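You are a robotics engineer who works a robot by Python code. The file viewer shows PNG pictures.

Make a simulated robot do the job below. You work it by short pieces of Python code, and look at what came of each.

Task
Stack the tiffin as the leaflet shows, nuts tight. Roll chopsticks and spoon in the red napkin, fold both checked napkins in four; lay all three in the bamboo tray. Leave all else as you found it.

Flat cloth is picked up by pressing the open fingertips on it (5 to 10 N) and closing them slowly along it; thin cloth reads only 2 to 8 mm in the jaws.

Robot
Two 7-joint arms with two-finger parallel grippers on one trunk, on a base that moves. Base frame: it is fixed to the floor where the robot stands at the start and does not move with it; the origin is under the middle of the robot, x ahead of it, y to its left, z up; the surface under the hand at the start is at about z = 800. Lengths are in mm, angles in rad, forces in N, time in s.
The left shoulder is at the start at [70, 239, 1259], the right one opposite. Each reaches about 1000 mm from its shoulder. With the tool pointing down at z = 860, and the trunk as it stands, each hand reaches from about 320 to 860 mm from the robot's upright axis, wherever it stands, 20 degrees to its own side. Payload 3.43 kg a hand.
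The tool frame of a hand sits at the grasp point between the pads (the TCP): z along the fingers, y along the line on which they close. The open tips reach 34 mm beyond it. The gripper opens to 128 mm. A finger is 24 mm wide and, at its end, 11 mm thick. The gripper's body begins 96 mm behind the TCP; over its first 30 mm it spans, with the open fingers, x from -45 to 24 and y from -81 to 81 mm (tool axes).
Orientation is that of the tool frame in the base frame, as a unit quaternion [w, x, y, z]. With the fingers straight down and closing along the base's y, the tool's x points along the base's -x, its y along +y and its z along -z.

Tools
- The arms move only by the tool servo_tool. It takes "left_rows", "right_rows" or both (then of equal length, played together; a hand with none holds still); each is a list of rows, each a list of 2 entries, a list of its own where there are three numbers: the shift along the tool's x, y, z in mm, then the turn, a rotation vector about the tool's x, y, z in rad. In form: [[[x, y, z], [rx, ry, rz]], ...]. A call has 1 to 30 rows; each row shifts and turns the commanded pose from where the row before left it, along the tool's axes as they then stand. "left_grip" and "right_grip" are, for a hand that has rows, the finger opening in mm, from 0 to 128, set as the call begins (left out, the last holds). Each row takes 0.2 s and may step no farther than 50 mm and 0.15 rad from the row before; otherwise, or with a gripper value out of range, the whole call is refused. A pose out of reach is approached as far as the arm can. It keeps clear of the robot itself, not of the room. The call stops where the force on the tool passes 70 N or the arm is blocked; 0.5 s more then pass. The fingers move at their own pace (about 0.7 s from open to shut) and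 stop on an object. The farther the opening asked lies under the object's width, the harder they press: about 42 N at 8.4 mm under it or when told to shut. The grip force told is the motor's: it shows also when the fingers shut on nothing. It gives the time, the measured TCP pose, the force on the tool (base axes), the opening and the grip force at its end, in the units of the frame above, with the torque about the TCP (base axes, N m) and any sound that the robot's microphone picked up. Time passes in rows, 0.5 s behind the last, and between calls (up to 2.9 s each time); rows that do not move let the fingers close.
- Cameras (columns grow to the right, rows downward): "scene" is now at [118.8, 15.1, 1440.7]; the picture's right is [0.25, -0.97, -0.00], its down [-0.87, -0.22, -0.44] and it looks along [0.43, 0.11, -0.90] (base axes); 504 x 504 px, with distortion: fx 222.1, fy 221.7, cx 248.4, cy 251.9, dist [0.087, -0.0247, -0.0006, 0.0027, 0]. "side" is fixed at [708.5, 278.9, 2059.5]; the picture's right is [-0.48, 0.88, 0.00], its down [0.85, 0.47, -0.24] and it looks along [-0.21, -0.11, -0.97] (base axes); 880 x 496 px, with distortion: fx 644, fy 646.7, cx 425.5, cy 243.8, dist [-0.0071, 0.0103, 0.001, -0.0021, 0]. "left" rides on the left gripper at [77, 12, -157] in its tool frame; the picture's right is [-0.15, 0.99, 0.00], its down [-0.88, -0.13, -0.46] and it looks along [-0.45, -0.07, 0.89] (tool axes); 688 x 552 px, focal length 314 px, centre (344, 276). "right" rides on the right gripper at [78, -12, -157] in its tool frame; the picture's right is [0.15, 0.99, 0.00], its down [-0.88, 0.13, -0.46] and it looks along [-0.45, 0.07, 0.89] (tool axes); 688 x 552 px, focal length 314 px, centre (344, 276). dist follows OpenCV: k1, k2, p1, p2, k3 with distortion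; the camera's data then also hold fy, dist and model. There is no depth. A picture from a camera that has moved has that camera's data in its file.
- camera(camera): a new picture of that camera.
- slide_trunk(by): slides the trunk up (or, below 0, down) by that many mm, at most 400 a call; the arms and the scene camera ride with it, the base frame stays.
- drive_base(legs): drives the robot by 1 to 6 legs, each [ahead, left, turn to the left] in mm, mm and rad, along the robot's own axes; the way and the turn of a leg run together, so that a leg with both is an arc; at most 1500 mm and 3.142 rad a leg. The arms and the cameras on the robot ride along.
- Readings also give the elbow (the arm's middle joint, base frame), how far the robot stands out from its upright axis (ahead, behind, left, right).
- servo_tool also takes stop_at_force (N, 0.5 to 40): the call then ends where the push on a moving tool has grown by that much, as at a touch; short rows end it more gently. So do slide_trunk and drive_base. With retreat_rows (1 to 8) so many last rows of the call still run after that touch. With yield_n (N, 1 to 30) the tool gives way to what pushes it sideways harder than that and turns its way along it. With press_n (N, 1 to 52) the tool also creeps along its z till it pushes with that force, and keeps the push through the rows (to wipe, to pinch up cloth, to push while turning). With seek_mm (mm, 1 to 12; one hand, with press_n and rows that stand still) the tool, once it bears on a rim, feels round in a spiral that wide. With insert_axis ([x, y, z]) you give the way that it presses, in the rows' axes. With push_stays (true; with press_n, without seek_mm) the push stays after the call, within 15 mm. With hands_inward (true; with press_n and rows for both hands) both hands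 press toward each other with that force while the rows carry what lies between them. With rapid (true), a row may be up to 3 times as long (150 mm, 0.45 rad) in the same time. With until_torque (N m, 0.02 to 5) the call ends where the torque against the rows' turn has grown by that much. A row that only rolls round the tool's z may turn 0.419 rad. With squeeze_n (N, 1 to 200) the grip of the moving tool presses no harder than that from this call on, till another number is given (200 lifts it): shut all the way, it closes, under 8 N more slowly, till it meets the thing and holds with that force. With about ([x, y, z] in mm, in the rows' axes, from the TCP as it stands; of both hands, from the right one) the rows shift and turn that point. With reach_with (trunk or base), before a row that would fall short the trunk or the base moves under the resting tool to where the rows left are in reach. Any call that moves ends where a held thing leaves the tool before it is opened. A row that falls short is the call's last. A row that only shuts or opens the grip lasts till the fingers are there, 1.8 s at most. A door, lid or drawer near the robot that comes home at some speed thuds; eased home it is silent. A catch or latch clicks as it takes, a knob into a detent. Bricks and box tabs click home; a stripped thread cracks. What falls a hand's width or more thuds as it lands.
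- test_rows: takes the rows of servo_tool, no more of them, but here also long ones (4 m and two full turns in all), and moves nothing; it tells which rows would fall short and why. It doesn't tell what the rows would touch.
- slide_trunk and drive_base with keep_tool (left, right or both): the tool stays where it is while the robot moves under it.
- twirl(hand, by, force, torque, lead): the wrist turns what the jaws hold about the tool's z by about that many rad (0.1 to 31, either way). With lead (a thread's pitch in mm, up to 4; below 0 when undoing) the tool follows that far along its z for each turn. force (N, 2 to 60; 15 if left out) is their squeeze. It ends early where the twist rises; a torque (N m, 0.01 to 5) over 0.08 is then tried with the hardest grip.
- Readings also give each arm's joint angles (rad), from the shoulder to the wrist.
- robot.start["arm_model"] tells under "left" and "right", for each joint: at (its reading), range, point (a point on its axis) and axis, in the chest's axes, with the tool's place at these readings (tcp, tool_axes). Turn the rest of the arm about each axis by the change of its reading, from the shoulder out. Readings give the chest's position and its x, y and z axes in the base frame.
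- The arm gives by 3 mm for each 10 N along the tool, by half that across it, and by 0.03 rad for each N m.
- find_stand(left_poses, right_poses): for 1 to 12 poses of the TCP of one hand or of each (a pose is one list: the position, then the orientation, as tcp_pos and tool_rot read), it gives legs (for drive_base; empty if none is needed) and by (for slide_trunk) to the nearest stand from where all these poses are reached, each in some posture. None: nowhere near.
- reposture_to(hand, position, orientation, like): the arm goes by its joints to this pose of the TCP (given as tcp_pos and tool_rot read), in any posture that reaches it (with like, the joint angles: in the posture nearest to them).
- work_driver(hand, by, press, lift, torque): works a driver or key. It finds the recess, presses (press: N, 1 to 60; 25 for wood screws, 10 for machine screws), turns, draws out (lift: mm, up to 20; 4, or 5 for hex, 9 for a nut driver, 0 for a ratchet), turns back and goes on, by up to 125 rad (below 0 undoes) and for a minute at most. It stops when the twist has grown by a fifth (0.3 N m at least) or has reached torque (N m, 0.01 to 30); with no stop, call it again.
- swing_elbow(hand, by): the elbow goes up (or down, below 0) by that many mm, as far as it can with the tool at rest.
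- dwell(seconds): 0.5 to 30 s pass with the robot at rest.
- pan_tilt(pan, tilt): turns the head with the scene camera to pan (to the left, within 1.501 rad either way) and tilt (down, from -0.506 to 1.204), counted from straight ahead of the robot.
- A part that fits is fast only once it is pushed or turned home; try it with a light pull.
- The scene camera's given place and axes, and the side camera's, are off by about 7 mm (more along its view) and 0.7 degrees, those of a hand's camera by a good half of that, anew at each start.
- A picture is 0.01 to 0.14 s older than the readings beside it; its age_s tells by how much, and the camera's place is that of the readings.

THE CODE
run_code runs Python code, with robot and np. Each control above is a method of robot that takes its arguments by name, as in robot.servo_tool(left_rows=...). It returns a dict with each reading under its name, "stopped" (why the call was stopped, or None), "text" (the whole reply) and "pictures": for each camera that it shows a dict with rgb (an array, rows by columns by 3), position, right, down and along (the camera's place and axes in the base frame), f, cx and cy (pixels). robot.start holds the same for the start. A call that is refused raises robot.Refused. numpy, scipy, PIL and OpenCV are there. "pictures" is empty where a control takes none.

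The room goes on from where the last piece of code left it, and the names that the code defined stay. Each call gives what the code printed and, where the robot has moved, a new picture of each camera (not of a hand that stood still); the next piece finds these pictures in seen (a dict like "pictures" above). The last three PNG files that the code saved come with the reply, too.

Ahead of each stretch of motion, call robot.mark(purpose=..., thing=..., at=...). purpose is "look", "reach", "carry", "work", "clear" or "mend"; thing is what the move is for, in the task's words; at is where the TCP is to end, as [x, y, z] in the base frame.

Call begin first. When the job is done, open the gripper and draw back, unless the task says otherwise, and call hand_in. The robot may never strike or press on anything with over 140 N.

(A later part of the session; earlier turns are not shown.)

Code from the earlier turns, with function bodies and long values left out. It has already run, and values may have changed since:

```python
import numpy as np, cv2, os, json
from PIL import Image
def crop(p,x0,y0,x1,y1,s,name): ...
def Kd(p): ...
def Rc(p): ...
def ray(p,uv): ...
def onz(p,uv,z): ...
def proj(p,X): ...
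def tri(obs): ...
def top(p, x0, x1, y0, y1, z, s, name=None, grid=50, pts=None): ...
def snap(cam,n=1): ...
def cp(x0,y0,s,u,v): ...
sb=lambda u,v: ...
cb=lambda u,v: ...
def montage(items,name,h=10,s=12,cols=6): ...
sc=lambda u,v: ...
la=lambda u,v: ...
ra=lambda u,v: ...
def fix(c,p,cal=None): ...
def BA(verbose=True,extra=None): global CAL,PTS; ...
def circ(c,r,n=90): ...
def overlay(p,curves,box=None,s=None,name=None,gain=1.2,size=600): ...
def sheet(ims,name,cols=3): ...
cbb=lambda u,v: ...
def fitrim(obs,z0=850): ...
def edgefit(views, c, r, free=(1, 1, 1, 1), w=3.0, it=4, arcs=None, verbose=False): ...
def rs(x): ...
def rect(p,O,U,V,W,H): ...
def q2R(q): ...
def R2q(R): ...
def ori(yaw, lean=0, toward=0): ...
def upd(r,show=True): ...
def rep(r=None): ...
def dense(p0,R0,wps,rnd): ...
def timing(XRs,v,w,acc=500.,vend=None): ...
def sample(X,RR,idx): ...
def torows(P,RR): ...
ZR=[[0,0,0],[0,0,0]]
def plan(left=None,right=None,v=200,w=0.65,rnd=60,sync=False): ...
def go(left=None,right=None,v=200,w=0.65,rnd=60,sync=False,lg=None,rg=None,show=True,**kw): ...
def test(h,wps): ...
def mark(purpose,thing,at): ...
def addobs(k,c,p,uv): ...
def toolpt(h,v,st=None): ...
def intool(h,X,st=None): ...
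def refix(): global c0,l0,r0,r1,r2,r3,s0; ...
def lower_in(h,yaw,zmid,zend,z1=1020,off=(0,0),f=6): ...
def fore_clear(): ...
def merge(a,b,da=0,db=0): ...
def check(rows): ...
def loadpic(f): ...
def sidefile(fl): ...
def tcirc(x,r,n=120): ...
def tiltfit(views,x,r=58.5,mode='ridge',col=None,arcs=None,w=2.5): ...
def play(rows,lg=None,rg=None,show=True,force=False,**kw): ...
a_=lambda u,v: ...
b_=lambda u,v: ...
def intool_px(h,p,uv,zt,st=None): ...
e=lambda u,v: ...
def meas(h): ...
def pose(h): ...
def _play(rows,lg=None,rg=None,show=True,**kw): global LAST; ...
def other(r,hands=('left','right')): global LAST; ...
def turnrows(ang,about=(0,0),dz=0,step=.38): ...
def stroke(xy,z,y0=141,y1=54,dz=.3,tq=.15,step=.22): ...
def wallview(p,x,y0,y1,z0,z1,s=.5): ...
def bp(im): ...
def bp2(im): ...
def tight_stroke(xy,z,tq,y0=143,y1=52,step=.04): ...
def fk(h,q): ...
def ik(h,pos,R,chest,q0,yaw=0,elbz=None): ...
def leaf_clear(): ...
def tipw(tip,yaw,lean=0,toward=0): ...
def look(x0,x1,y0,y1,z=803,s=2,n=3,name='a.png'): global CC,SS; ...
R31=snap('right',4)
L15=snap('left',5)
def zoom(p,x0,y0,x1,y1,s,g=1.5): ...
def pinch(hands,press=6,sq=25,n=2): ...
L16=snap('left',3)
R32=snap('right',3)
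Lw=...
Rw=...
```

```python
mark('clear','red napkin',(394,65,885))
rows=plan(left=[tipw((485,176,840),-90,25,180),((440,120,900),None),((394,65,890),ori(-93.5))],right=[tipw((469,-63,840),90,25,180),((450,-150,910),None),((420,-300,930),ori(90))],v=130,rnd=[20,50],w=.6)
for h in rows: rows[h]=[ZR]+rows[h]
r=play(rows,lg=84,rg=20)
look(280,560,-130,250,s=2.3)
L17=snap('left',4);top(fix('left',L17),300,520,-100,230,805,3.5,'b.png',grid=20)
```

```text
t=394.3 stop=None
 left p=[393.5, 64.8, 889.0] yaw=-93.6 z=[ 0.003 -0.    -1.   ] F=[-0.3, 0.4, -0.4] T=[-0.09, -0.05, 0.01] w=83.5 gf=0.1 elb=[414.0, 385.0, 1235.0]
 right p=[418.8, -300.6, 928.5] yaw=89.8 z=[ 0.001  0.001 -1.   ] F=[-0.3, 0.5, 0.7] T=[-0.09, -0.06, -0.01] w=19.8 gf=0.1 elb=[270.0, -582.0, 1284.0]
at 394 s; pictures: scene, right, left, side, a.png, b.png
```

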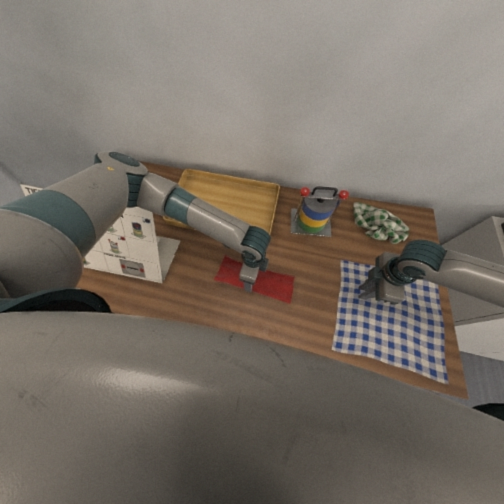

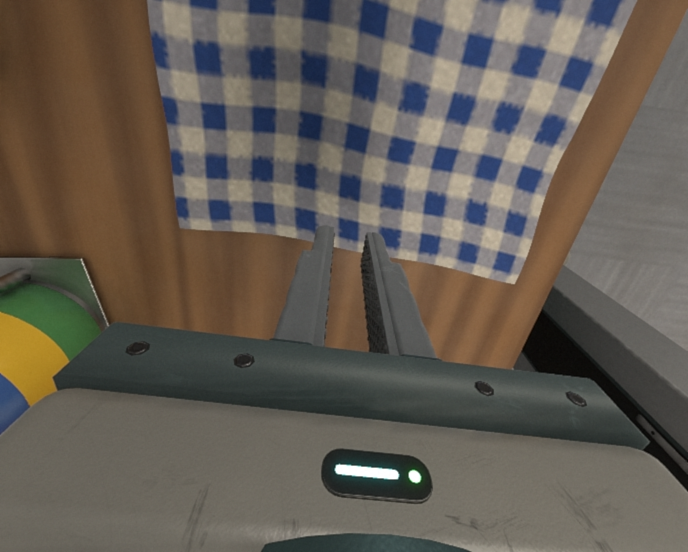

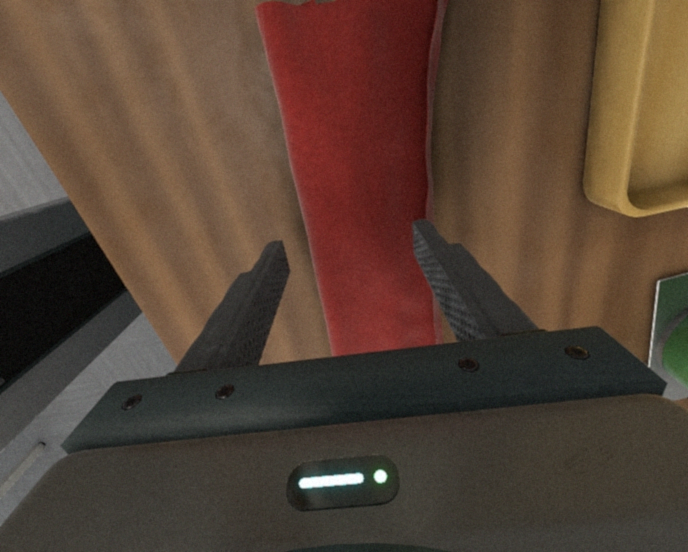

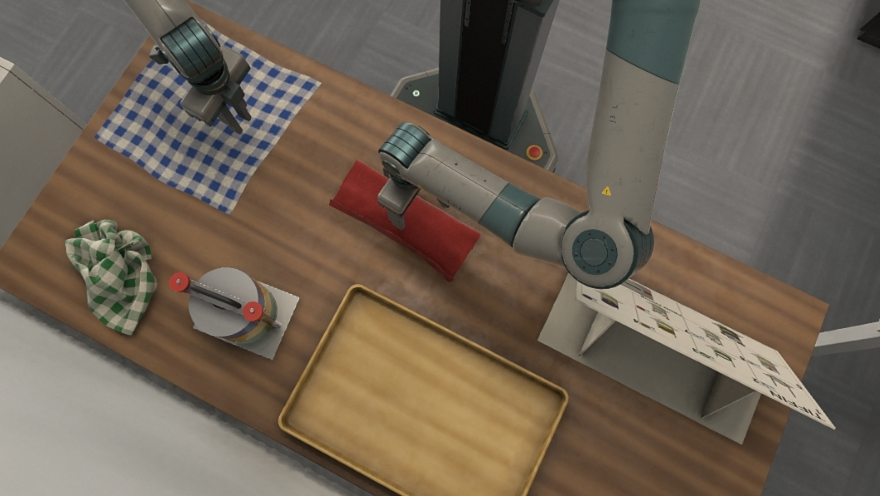

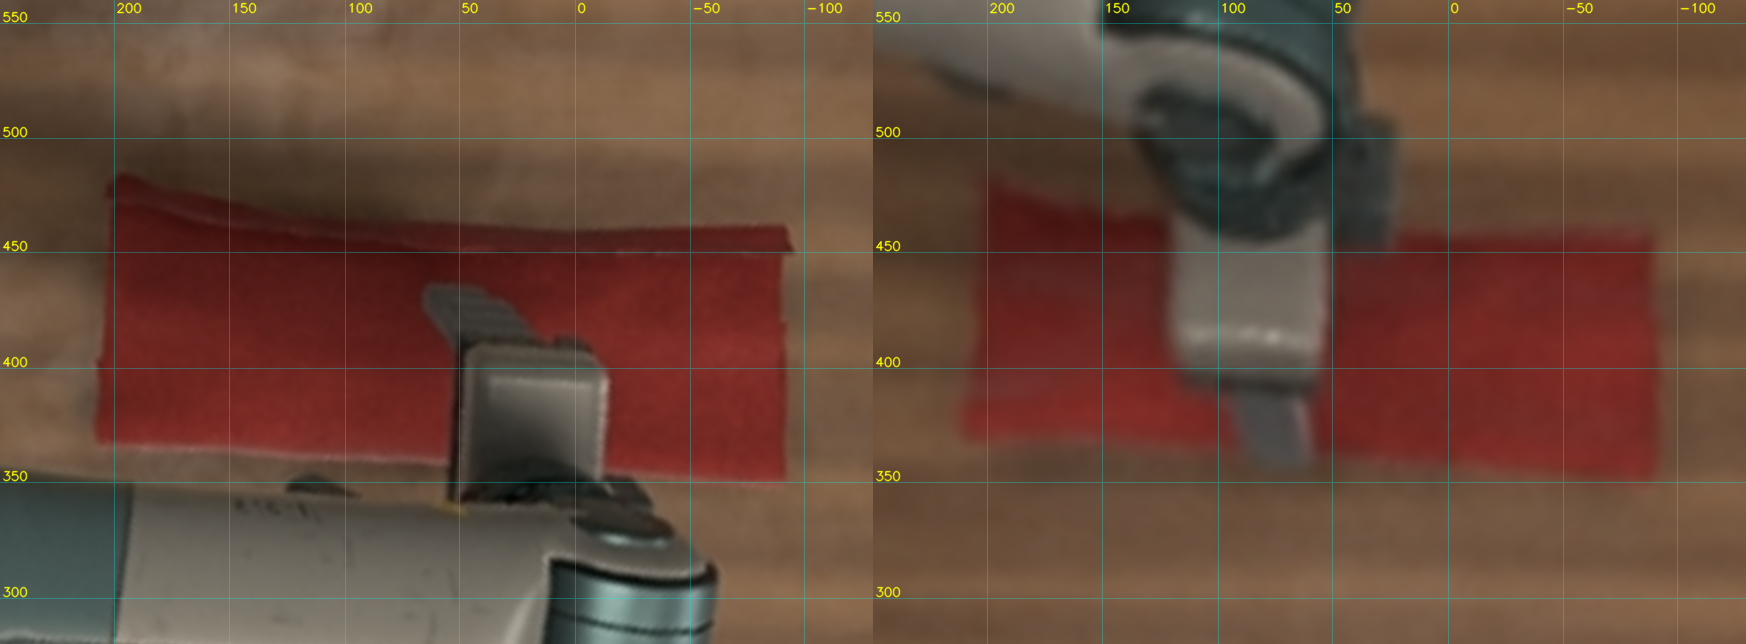

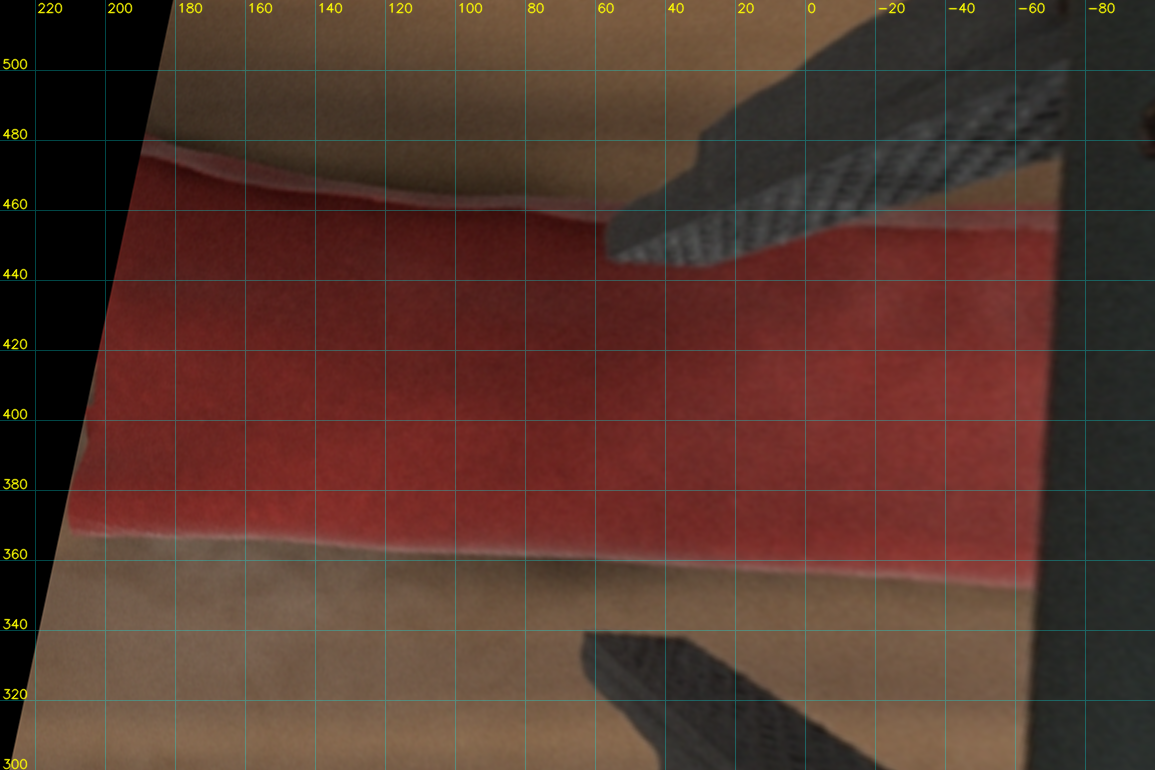

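```python
look(150,950,-650,520,z=803,s=1,name='a.png')
print(meas('left'),meas('right'))
```

```text
(array([393.5,  64.8, 889. ]), Rotation.from_matrix(array([[ 6.21744675e-02,  9.98061295e-01,  2.82611216e-03],
                            [ 9.98065292e-01, -6.21744675e-02, -8.79412552e-05],
                            [ 8.79412552e-05,  2.82611216e-03, -9.99996003e-01]]))) (array([ 418.8, -300.6,  928.5]), Rotation.from_matrix(array([[-0.00282785, -0.999995  ,  0.00141642],
                            [-0.999995  ,  0.00282985,  0.00141242],
                            [-0.00141642, -0.00141242, -0.999998  ]])))
at 394 s; pictures: none, as the robot has not moved
```

View a.png

```text
The path a.png is not an absolute path, it should start with `/`. Maybe you meant /a.png?
```

```python
L=fix('left',snap('left',3))
Image.fromarray(L['rgb']).resize((1032,828),Image.LANCZOS).save('l.png')
Image.fromarray(SS['rgb']).resize((1540,868),Image.LANCZOS).save('s.png')
Image.fromarray(CC['rgb']).resize((1008,1008),Image.LANCZOS).save('c.png')
import os;print(os.getcwd())
```

```text
/workdir/runs/start0
at 394 s; pictures: l.png, s.png, c.png
```

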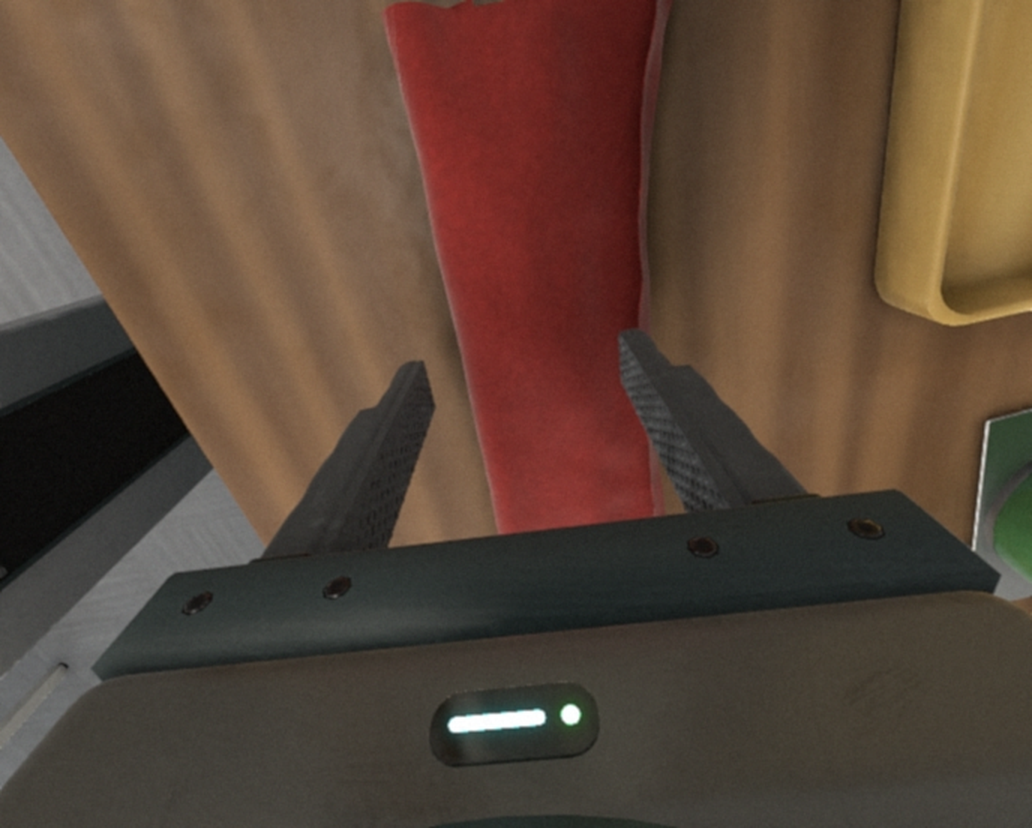

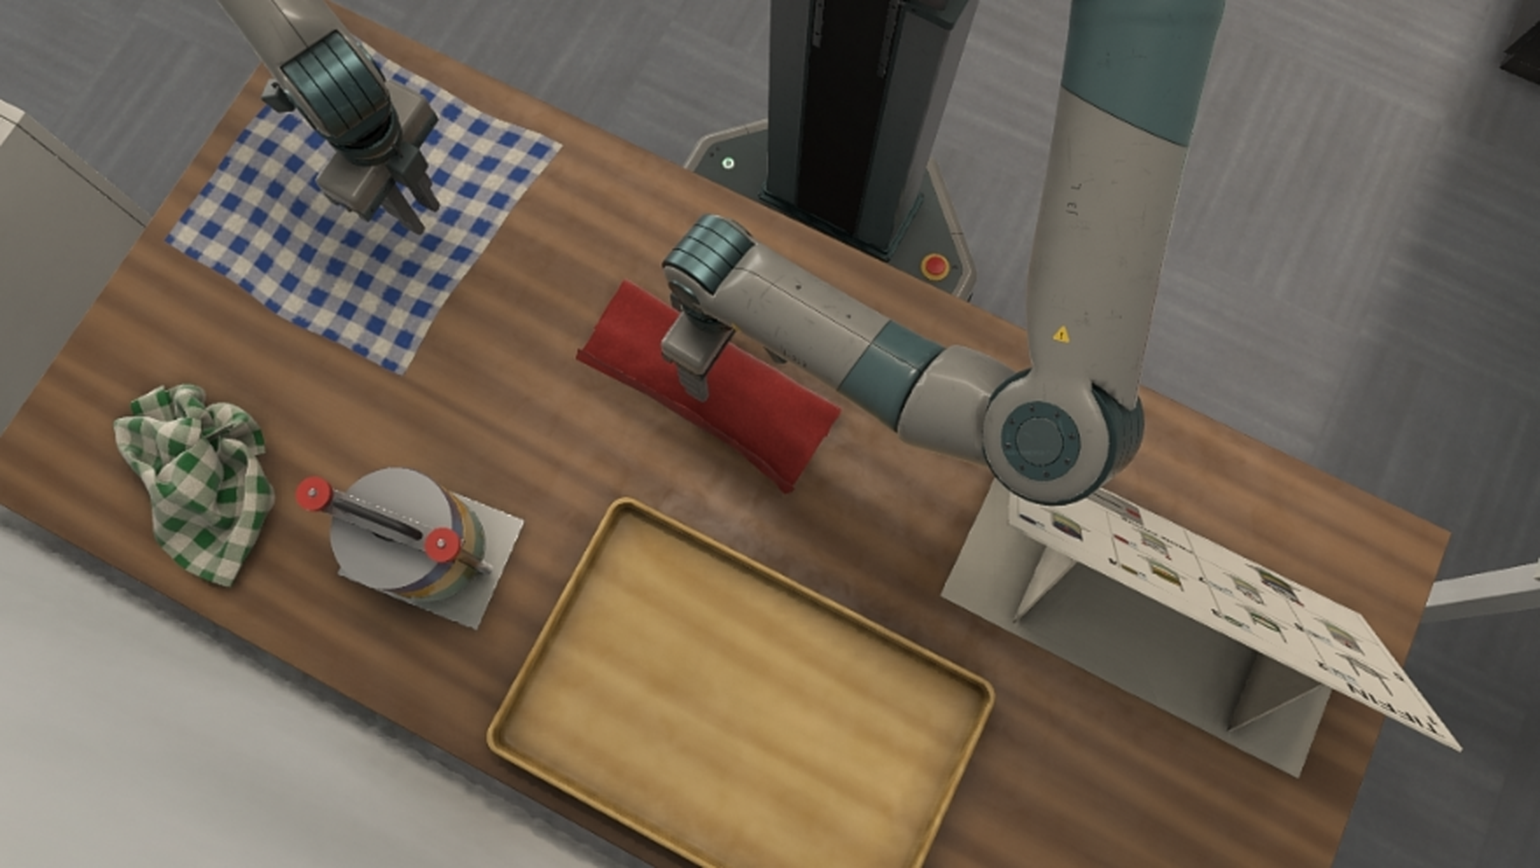

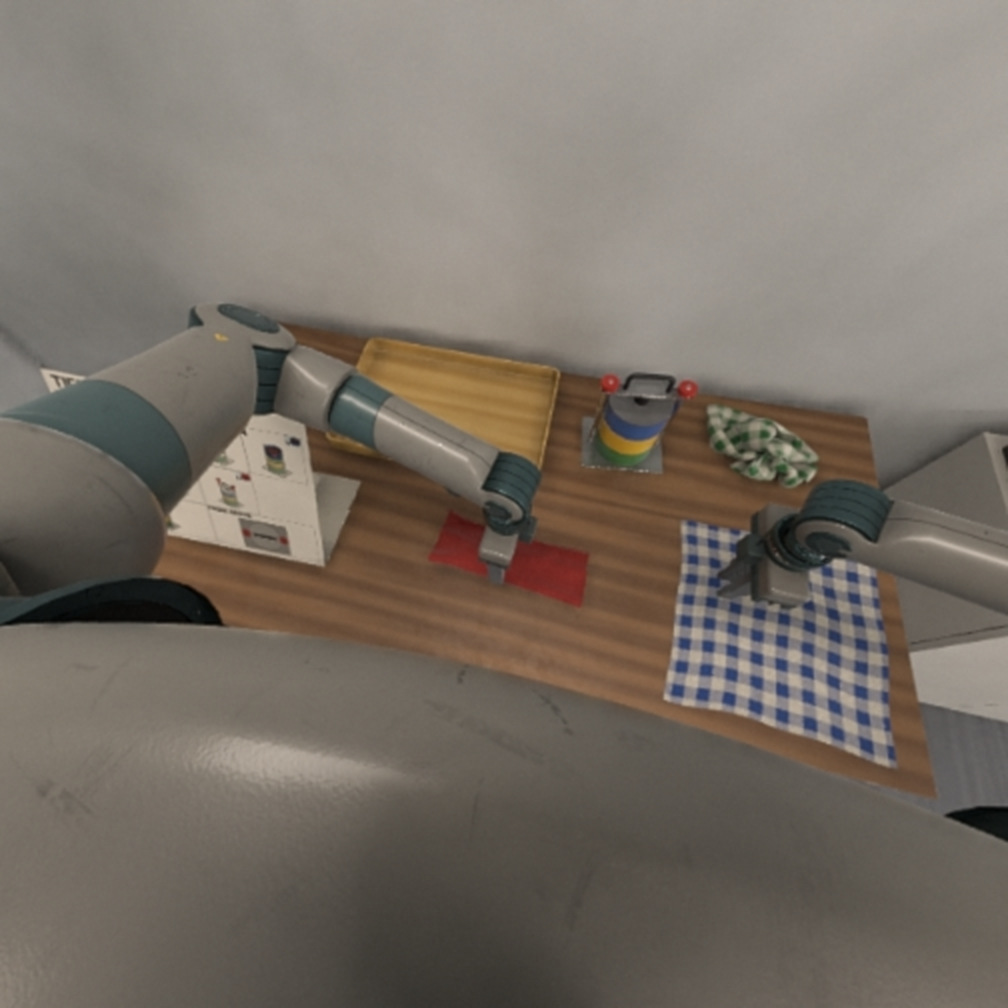

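```python
mark('reach','red napkin roll',(396,65,835.5))
r=go(left=[((396,64.8,850),ori(-93.6)),((396,64.8,835.6),None)],v=90,rnd=10)
print(r['stopped'])
if not r['stopped']:
    r=play({'left':[ZR]*2},lg=0,squeeze_n=7,force=True)
    print(r['text'])
L=fix('left',snap('left',3))
Image.fromarray(L['rgb']).resize((1032,828),Image.LANCZOS).save('l.png')
look(280,560,-140,260,z=806,s=2,name='a.png')
```

```text
t=395.6 stop=None
 left p=[395.8, 65.2, 835.5] yaw=-93.6 z=[-0.001  0.004 -1.   ] F=[-0.4, 0.4, -0.1] T=[-0.08, -0.07, 0.02] w=83.5 gf=0.0 elb=[400.0, 375.0, 1208.0]
None
t=401.3 stop=None
 left p=[395.6, 64.5, 836.2] yaw=-93.6 z=[-0.001  0.004 -1.   ] F=[0.2, 0.6, 1.3] T=[-0.06, -0.05, 0.0] w=9.2 gf=7.6 elb=[400.0, 375.0, 1208.0]
clock: 401.3
left_tcp_pos: [395.6, 64.5, 836.2]
left_tool_rot: [-0.002, 0.729, 0.685, 0.001]
left_ft_force: [0.2, 0.6, 1.3]
left_mean force: [-0.31, 0.28, -0.04]
left_ft_torque: [-0.06, -0.05, 0.0]
left_grip_width: 9.2
left_grasp_force: 7.6
left_joint angles: [0.965, 0.393, -1.922, 1.827, 0.833, -1.229, 0.04]
left_elbow: [400.0, 375.0, 1208.0]
right_tcp_pos: [418.8, -300.7, 928.3]
right_tool_rot: [0.001, -0.706, 0.708, 0.0]
right_ft_force: [-0.4, 0.6, 0.7]
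right_mean force: [-0.26, 0.37, 0.68]
right_ft_torque: [-0.1, -0.08, -0.01]
right_grip_width: 19.8
right_grasp_force: 0.1
right_joint angles: [0.874, 1.0, -1.56, 2.084, 0.937, -1.271, -0.386]
right_elbow: [270.0, -582.0, 1283.0]
left joints allow a turn about the tool's z of: [3.491, -4.189]
trunk travel left (down, up): [-928.0, 12.0]
robot x, y, heading: [-0.3, -0.7, 0.002]
stands out: [480.0, 300.0, 450.0, 660.0]
chest position: [5.7, -1.7, 1448.9]
chest axes: [[1.0, 0.0003, -0.0032], [-0.0003, 1.0, 0.0011], [0.0032, -0.0011, 1.0]]
head pan, tilt: [0.248, 1.108]
at 404 s; pictures: scene, left, side, l.png, a.png
```

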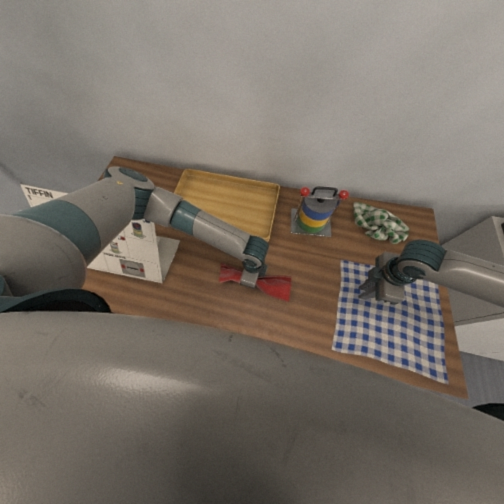

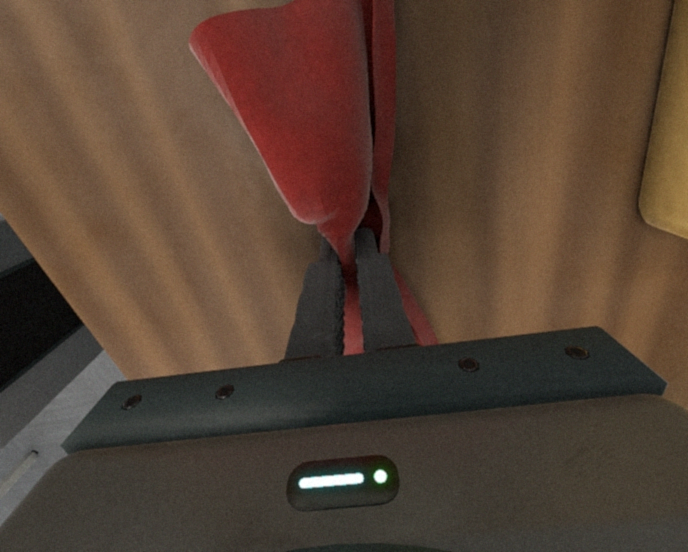

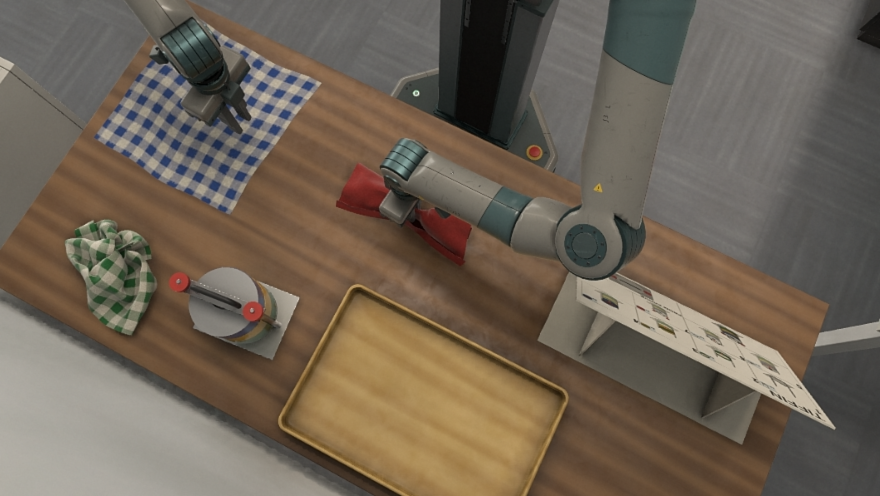

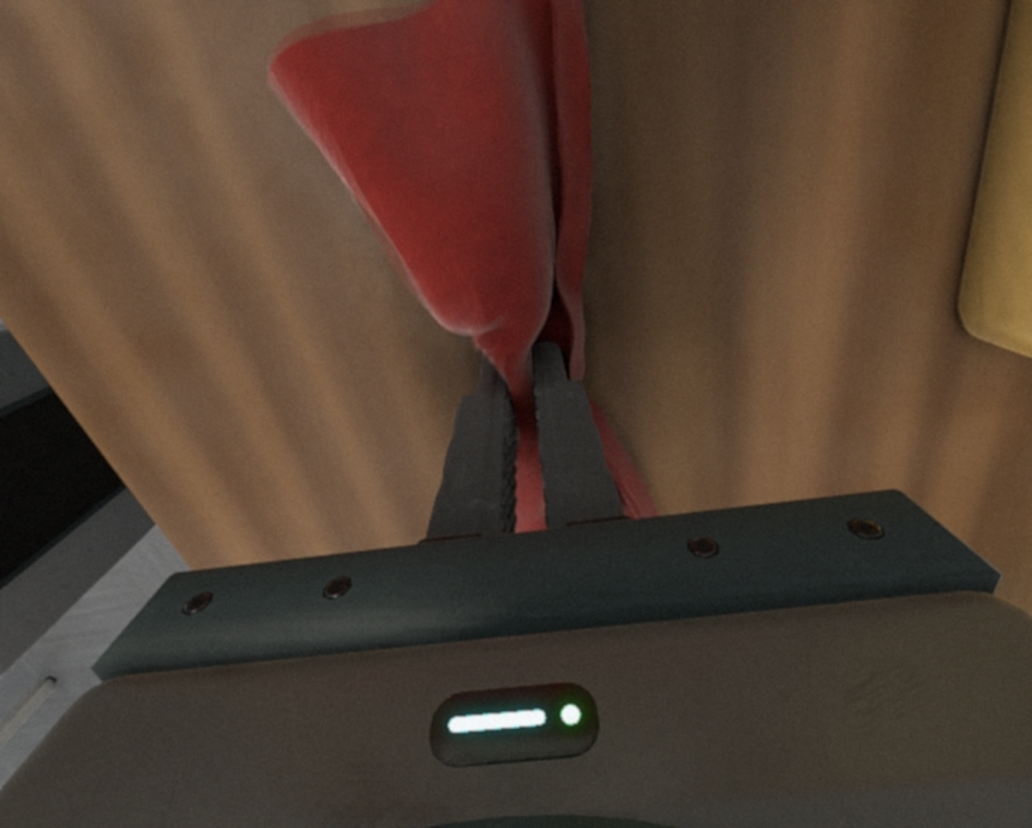

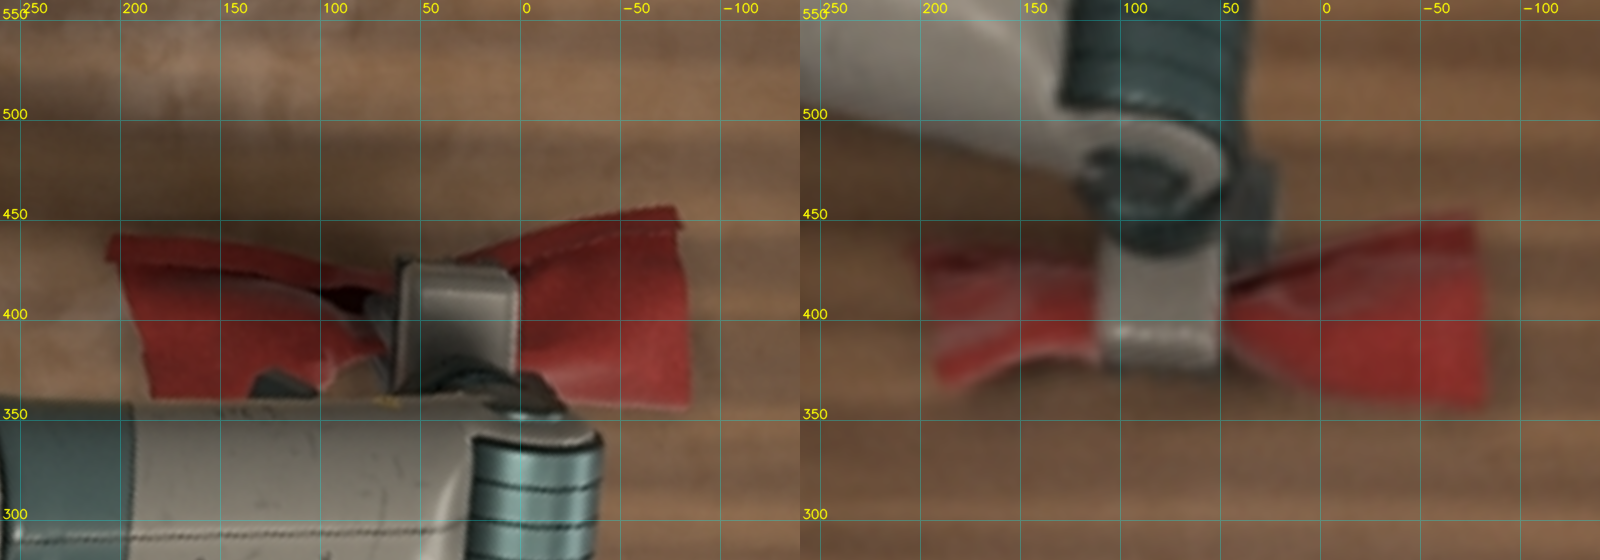

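```python
mark('carry','red napkin roll',(800,220,850))
r=go(left=[((398,65,846),None),((410,68,895),None)],v=70,rnd=8,lg=0,squeeze_n=20)
L=fix('left',snap('left',3))
Image.fromarray(L['rgb']).resize((1032,828),Image.LANCZOS).save('l.png')
SS=fix('side',snap('side',3));CC=fix('scene',snap('scene',4));RR_=fix('right',snap('right',3))
sheet([zoom(SS,320,130,500,290,4,0) if False else cv2.resize(SS['rgb'][130:290,310:500],None,fx=4,fy=4,interpolation=cv2.INTER_CUBIC),cv2.resize(CC['rgb'][230:310,205:300],None,fx=8,fy=8,interpolation=cv2.INTER_CUBIC)],'a.png',2)
Image.fromarray(RR_['rgb']).save('r.png')
```

```text
t=405.8 stop=None
 left p=[409.8, 68.1, 894.8] yaw=-93.6 z=[-0.004  0.002 -1.   ] F=[0.3, 0.5, 0.3] T=[-0.05, -0.16, -0.02] w=7.5 gf=18.5 elb=[418.0, 388.0, 1244.0]
at 409 s; pictures: scene, left, side, l.png, a.png, r.png
```

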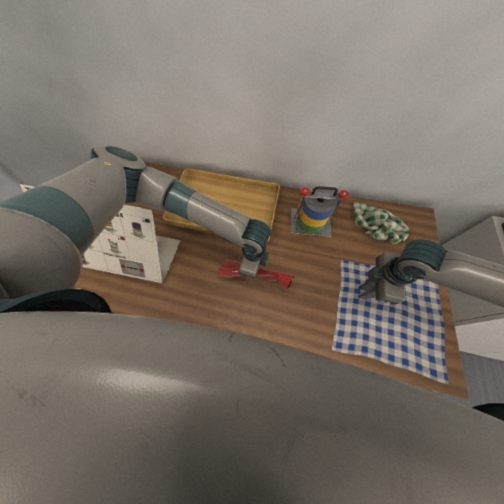

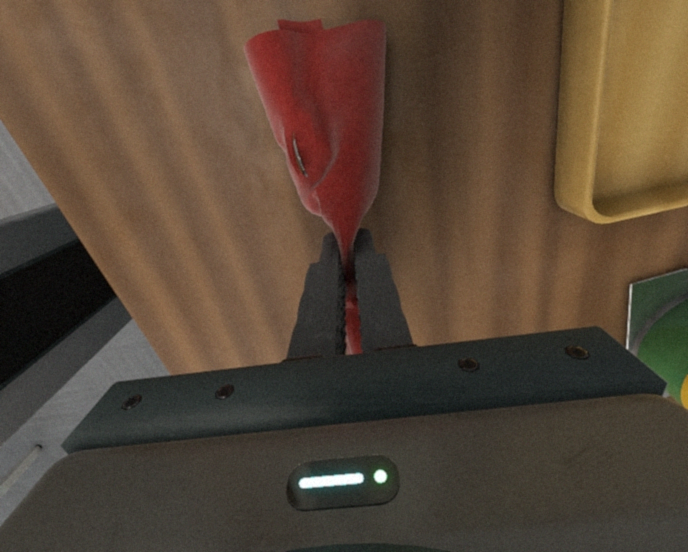

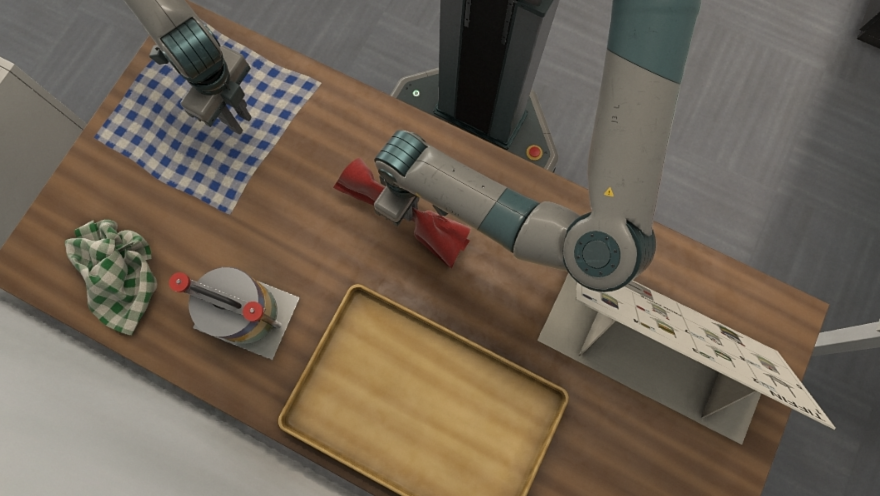

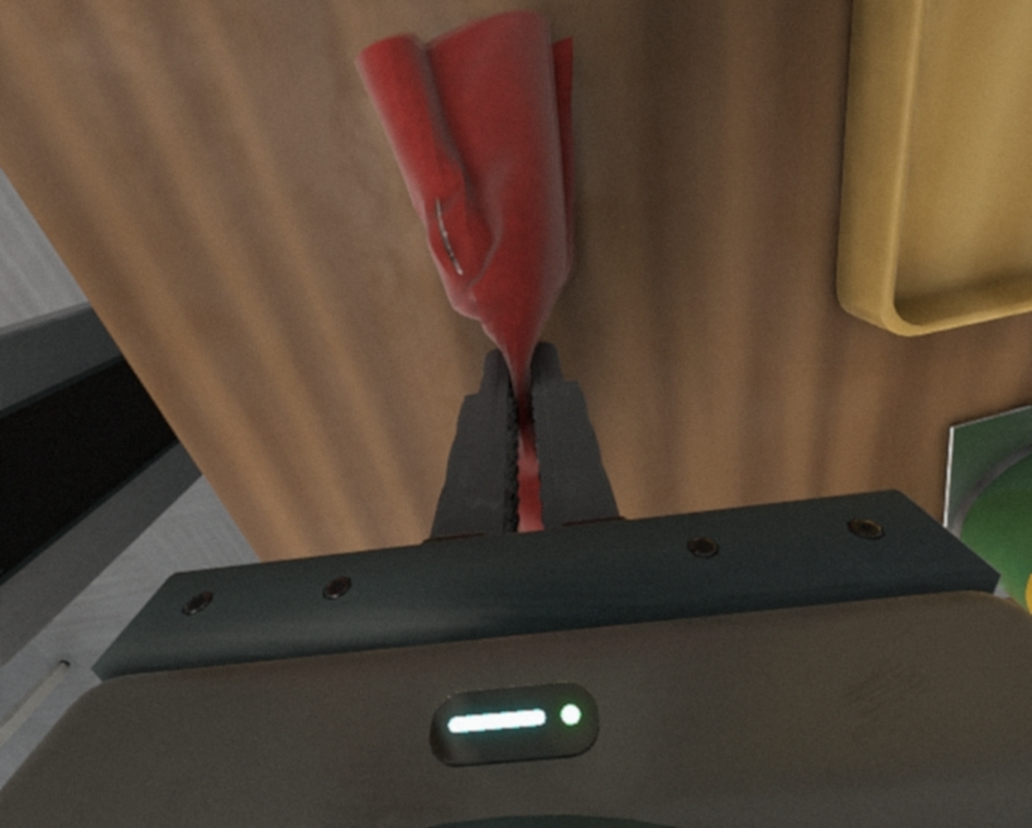

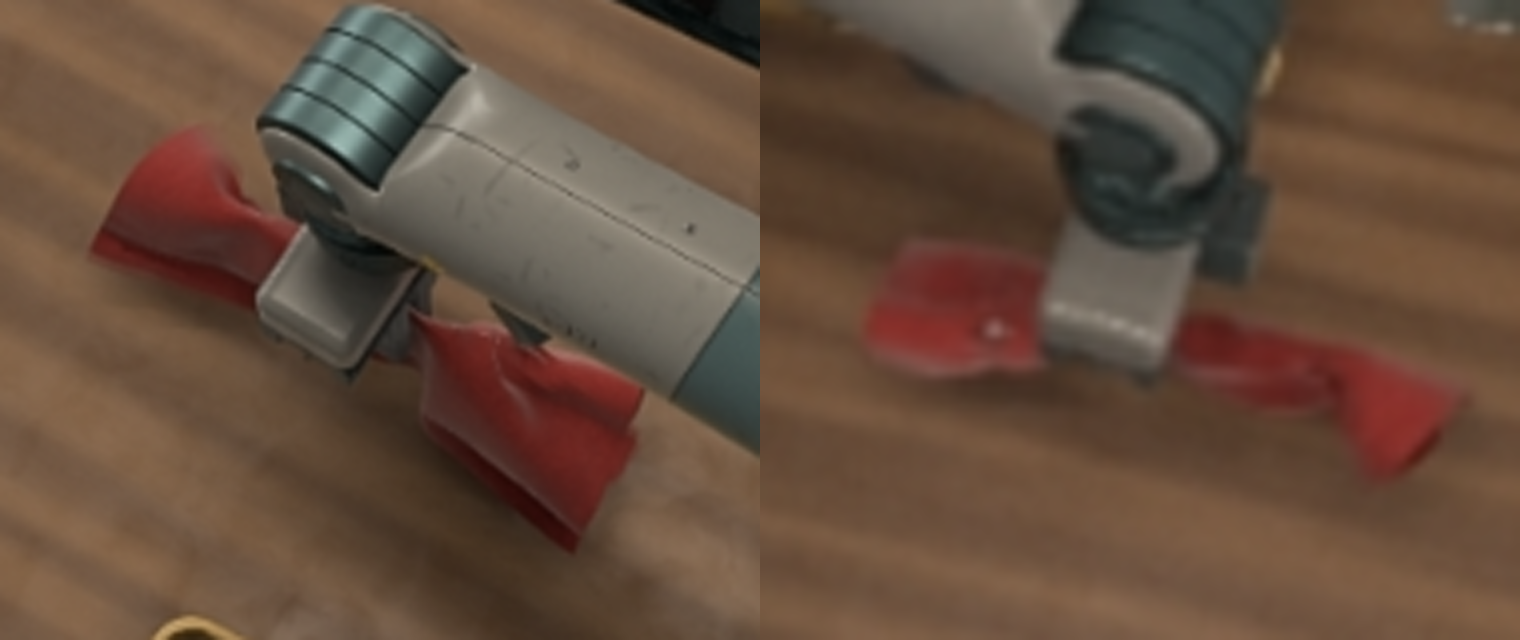

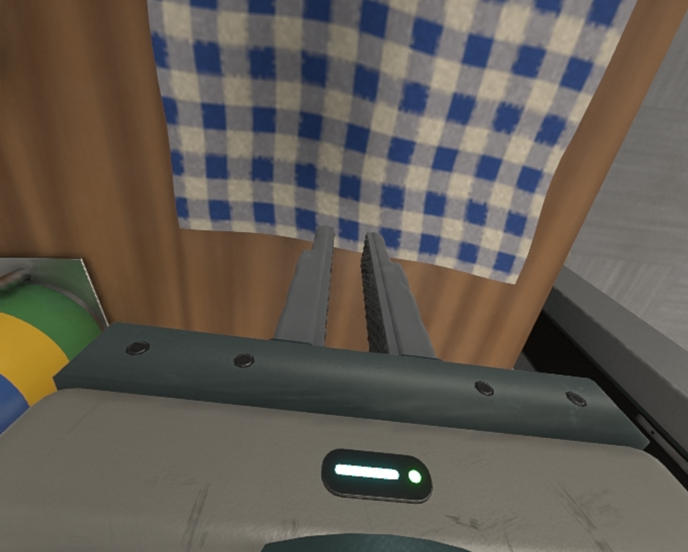

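```python
L=fix('left',snap('left',3))
SS=fix('side',snap('side',3));CC=fix('scene',snap('scene',4))
sheet([cv2.resize(L['rgb'][0:280,200:450],None,fx=3,fy=3,interpolation=cv2.INTER_CUBIC),cv2.resize(SS['rgb'][130:290,310:500],None,fx=5,fy=5,interpolation=cv2.INTER_CUBIC)],'a.png',2)
for lean in (0,15,25,30):
    wps=[tipw((560,150,900),-90,lean*.5,0),tipw((740,225,870),-88.4,lean,0),tipw((822,230,808),-88.4,lean,0)]
    print(lean,test('left',wps)['text'][:400])
print(leaf_clear())
```

```text
0 left hand would fall short: row 3 (row 3: the arm is stretched; short by 70.0 mm and 0.0 rad; the last pose is in reach with the trunk moved by -200.0 mm; with reach_with the robot looks for a place from which the rows are in reach)
15 left hand would fall short: row 3 (row 3: the arm is stretched; short by 11.0 mm and 0.0 rad; the last pose is in reach with the trunk moved by -50.0 mm; with reach_with the robot looks for a place from which the rows are in reach)
25 every row is in reach
30 every row is in reach
(176, 183)
at 415 s; pictures: scene, side, a.png
```

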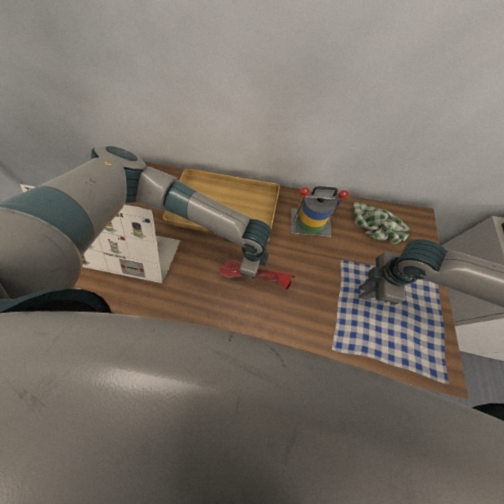

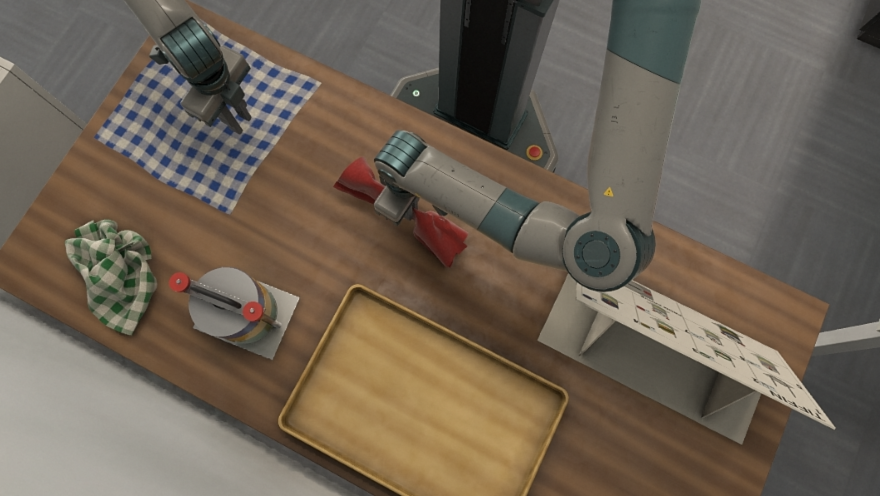

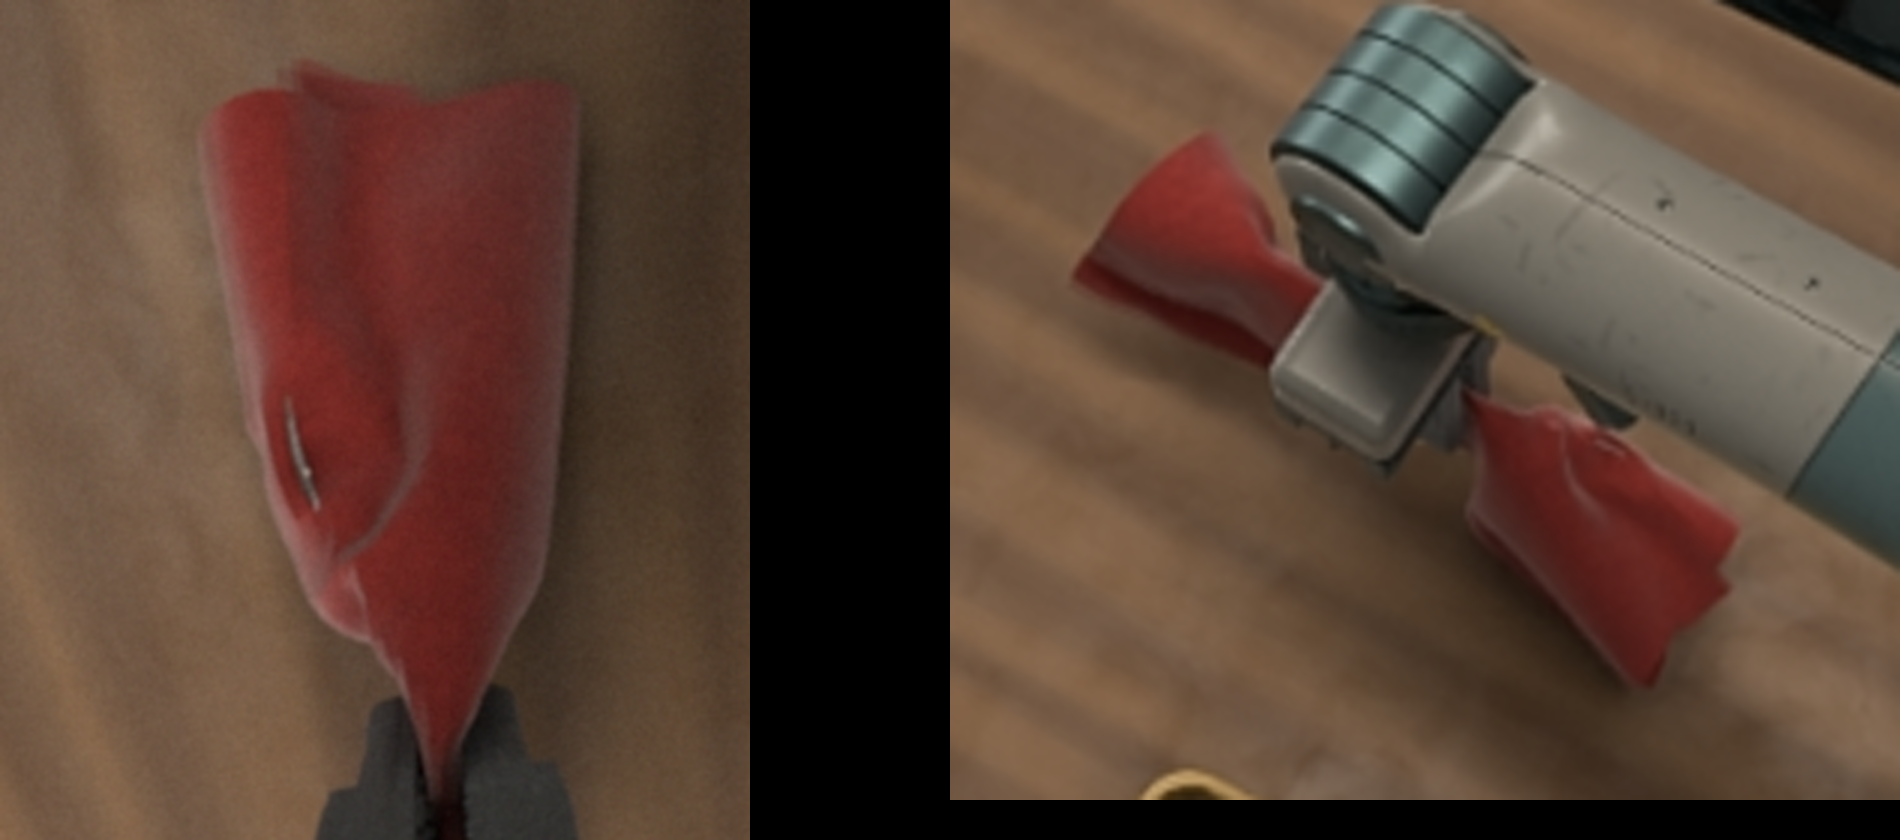

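```python
mark('carry','red napkin roll',tipw((818,260,812),-88.4,25,0)[0])
wps=[tipw((520,165,900),-91,7,0),tipw((640,245,892),-88.4,15,0),tipw((745,260,858),-88.4,21,0),tipw((812,260,822),-88.4,25,0)]
r=go(left=wps,v=170,rnd=60)
print(leaf_clear())
if not r['stopped']:
    r=go(left=[tipw((821,260,807),-88.4,25,0)],v=20,stop_at_force=4)
    print(toolpt('left',[0,0,34]))
L=fix('left',snap('left',2))
Image.fromarray(L['rgb']).resize((1032,828),Image.LANCZOS).save('l.png')
look(680,920,60,460,z=812,s=2,name='a.png')
```

```text
t=419.5 stop=None
 left p=[798.4, 259.1, 853.4] yaw=-88.3 z=[ 0.422  0.    -0.906] F=[-1.2, 1.7, -0.6] T=[-0.23, -0.28, -0.07] w=7.5 gf=19.9 elb=[432.0, 368.0, 1253.0]
(155, 191)
t=421.3 stop=stopped in row 5 (left hand): the force on the tool changed by as much as was asked; the commanded pose now lies on the row's line, as far along as the tool got
 left p=[804.8, 259.4, 844.9] yaw=-88.3 z=[ 0.422  0.    -0.906] F=[0.3, 0.3, 0.2] T=[-0.23, -0.23, -0.06] w=7.8 gf=20.5 elb=[432.0, 353.0, 1245.0]
[819.16207746 259.40985422 814.08229999]
at 423 s; pictures: scene, left, side, l.png, a.png
```

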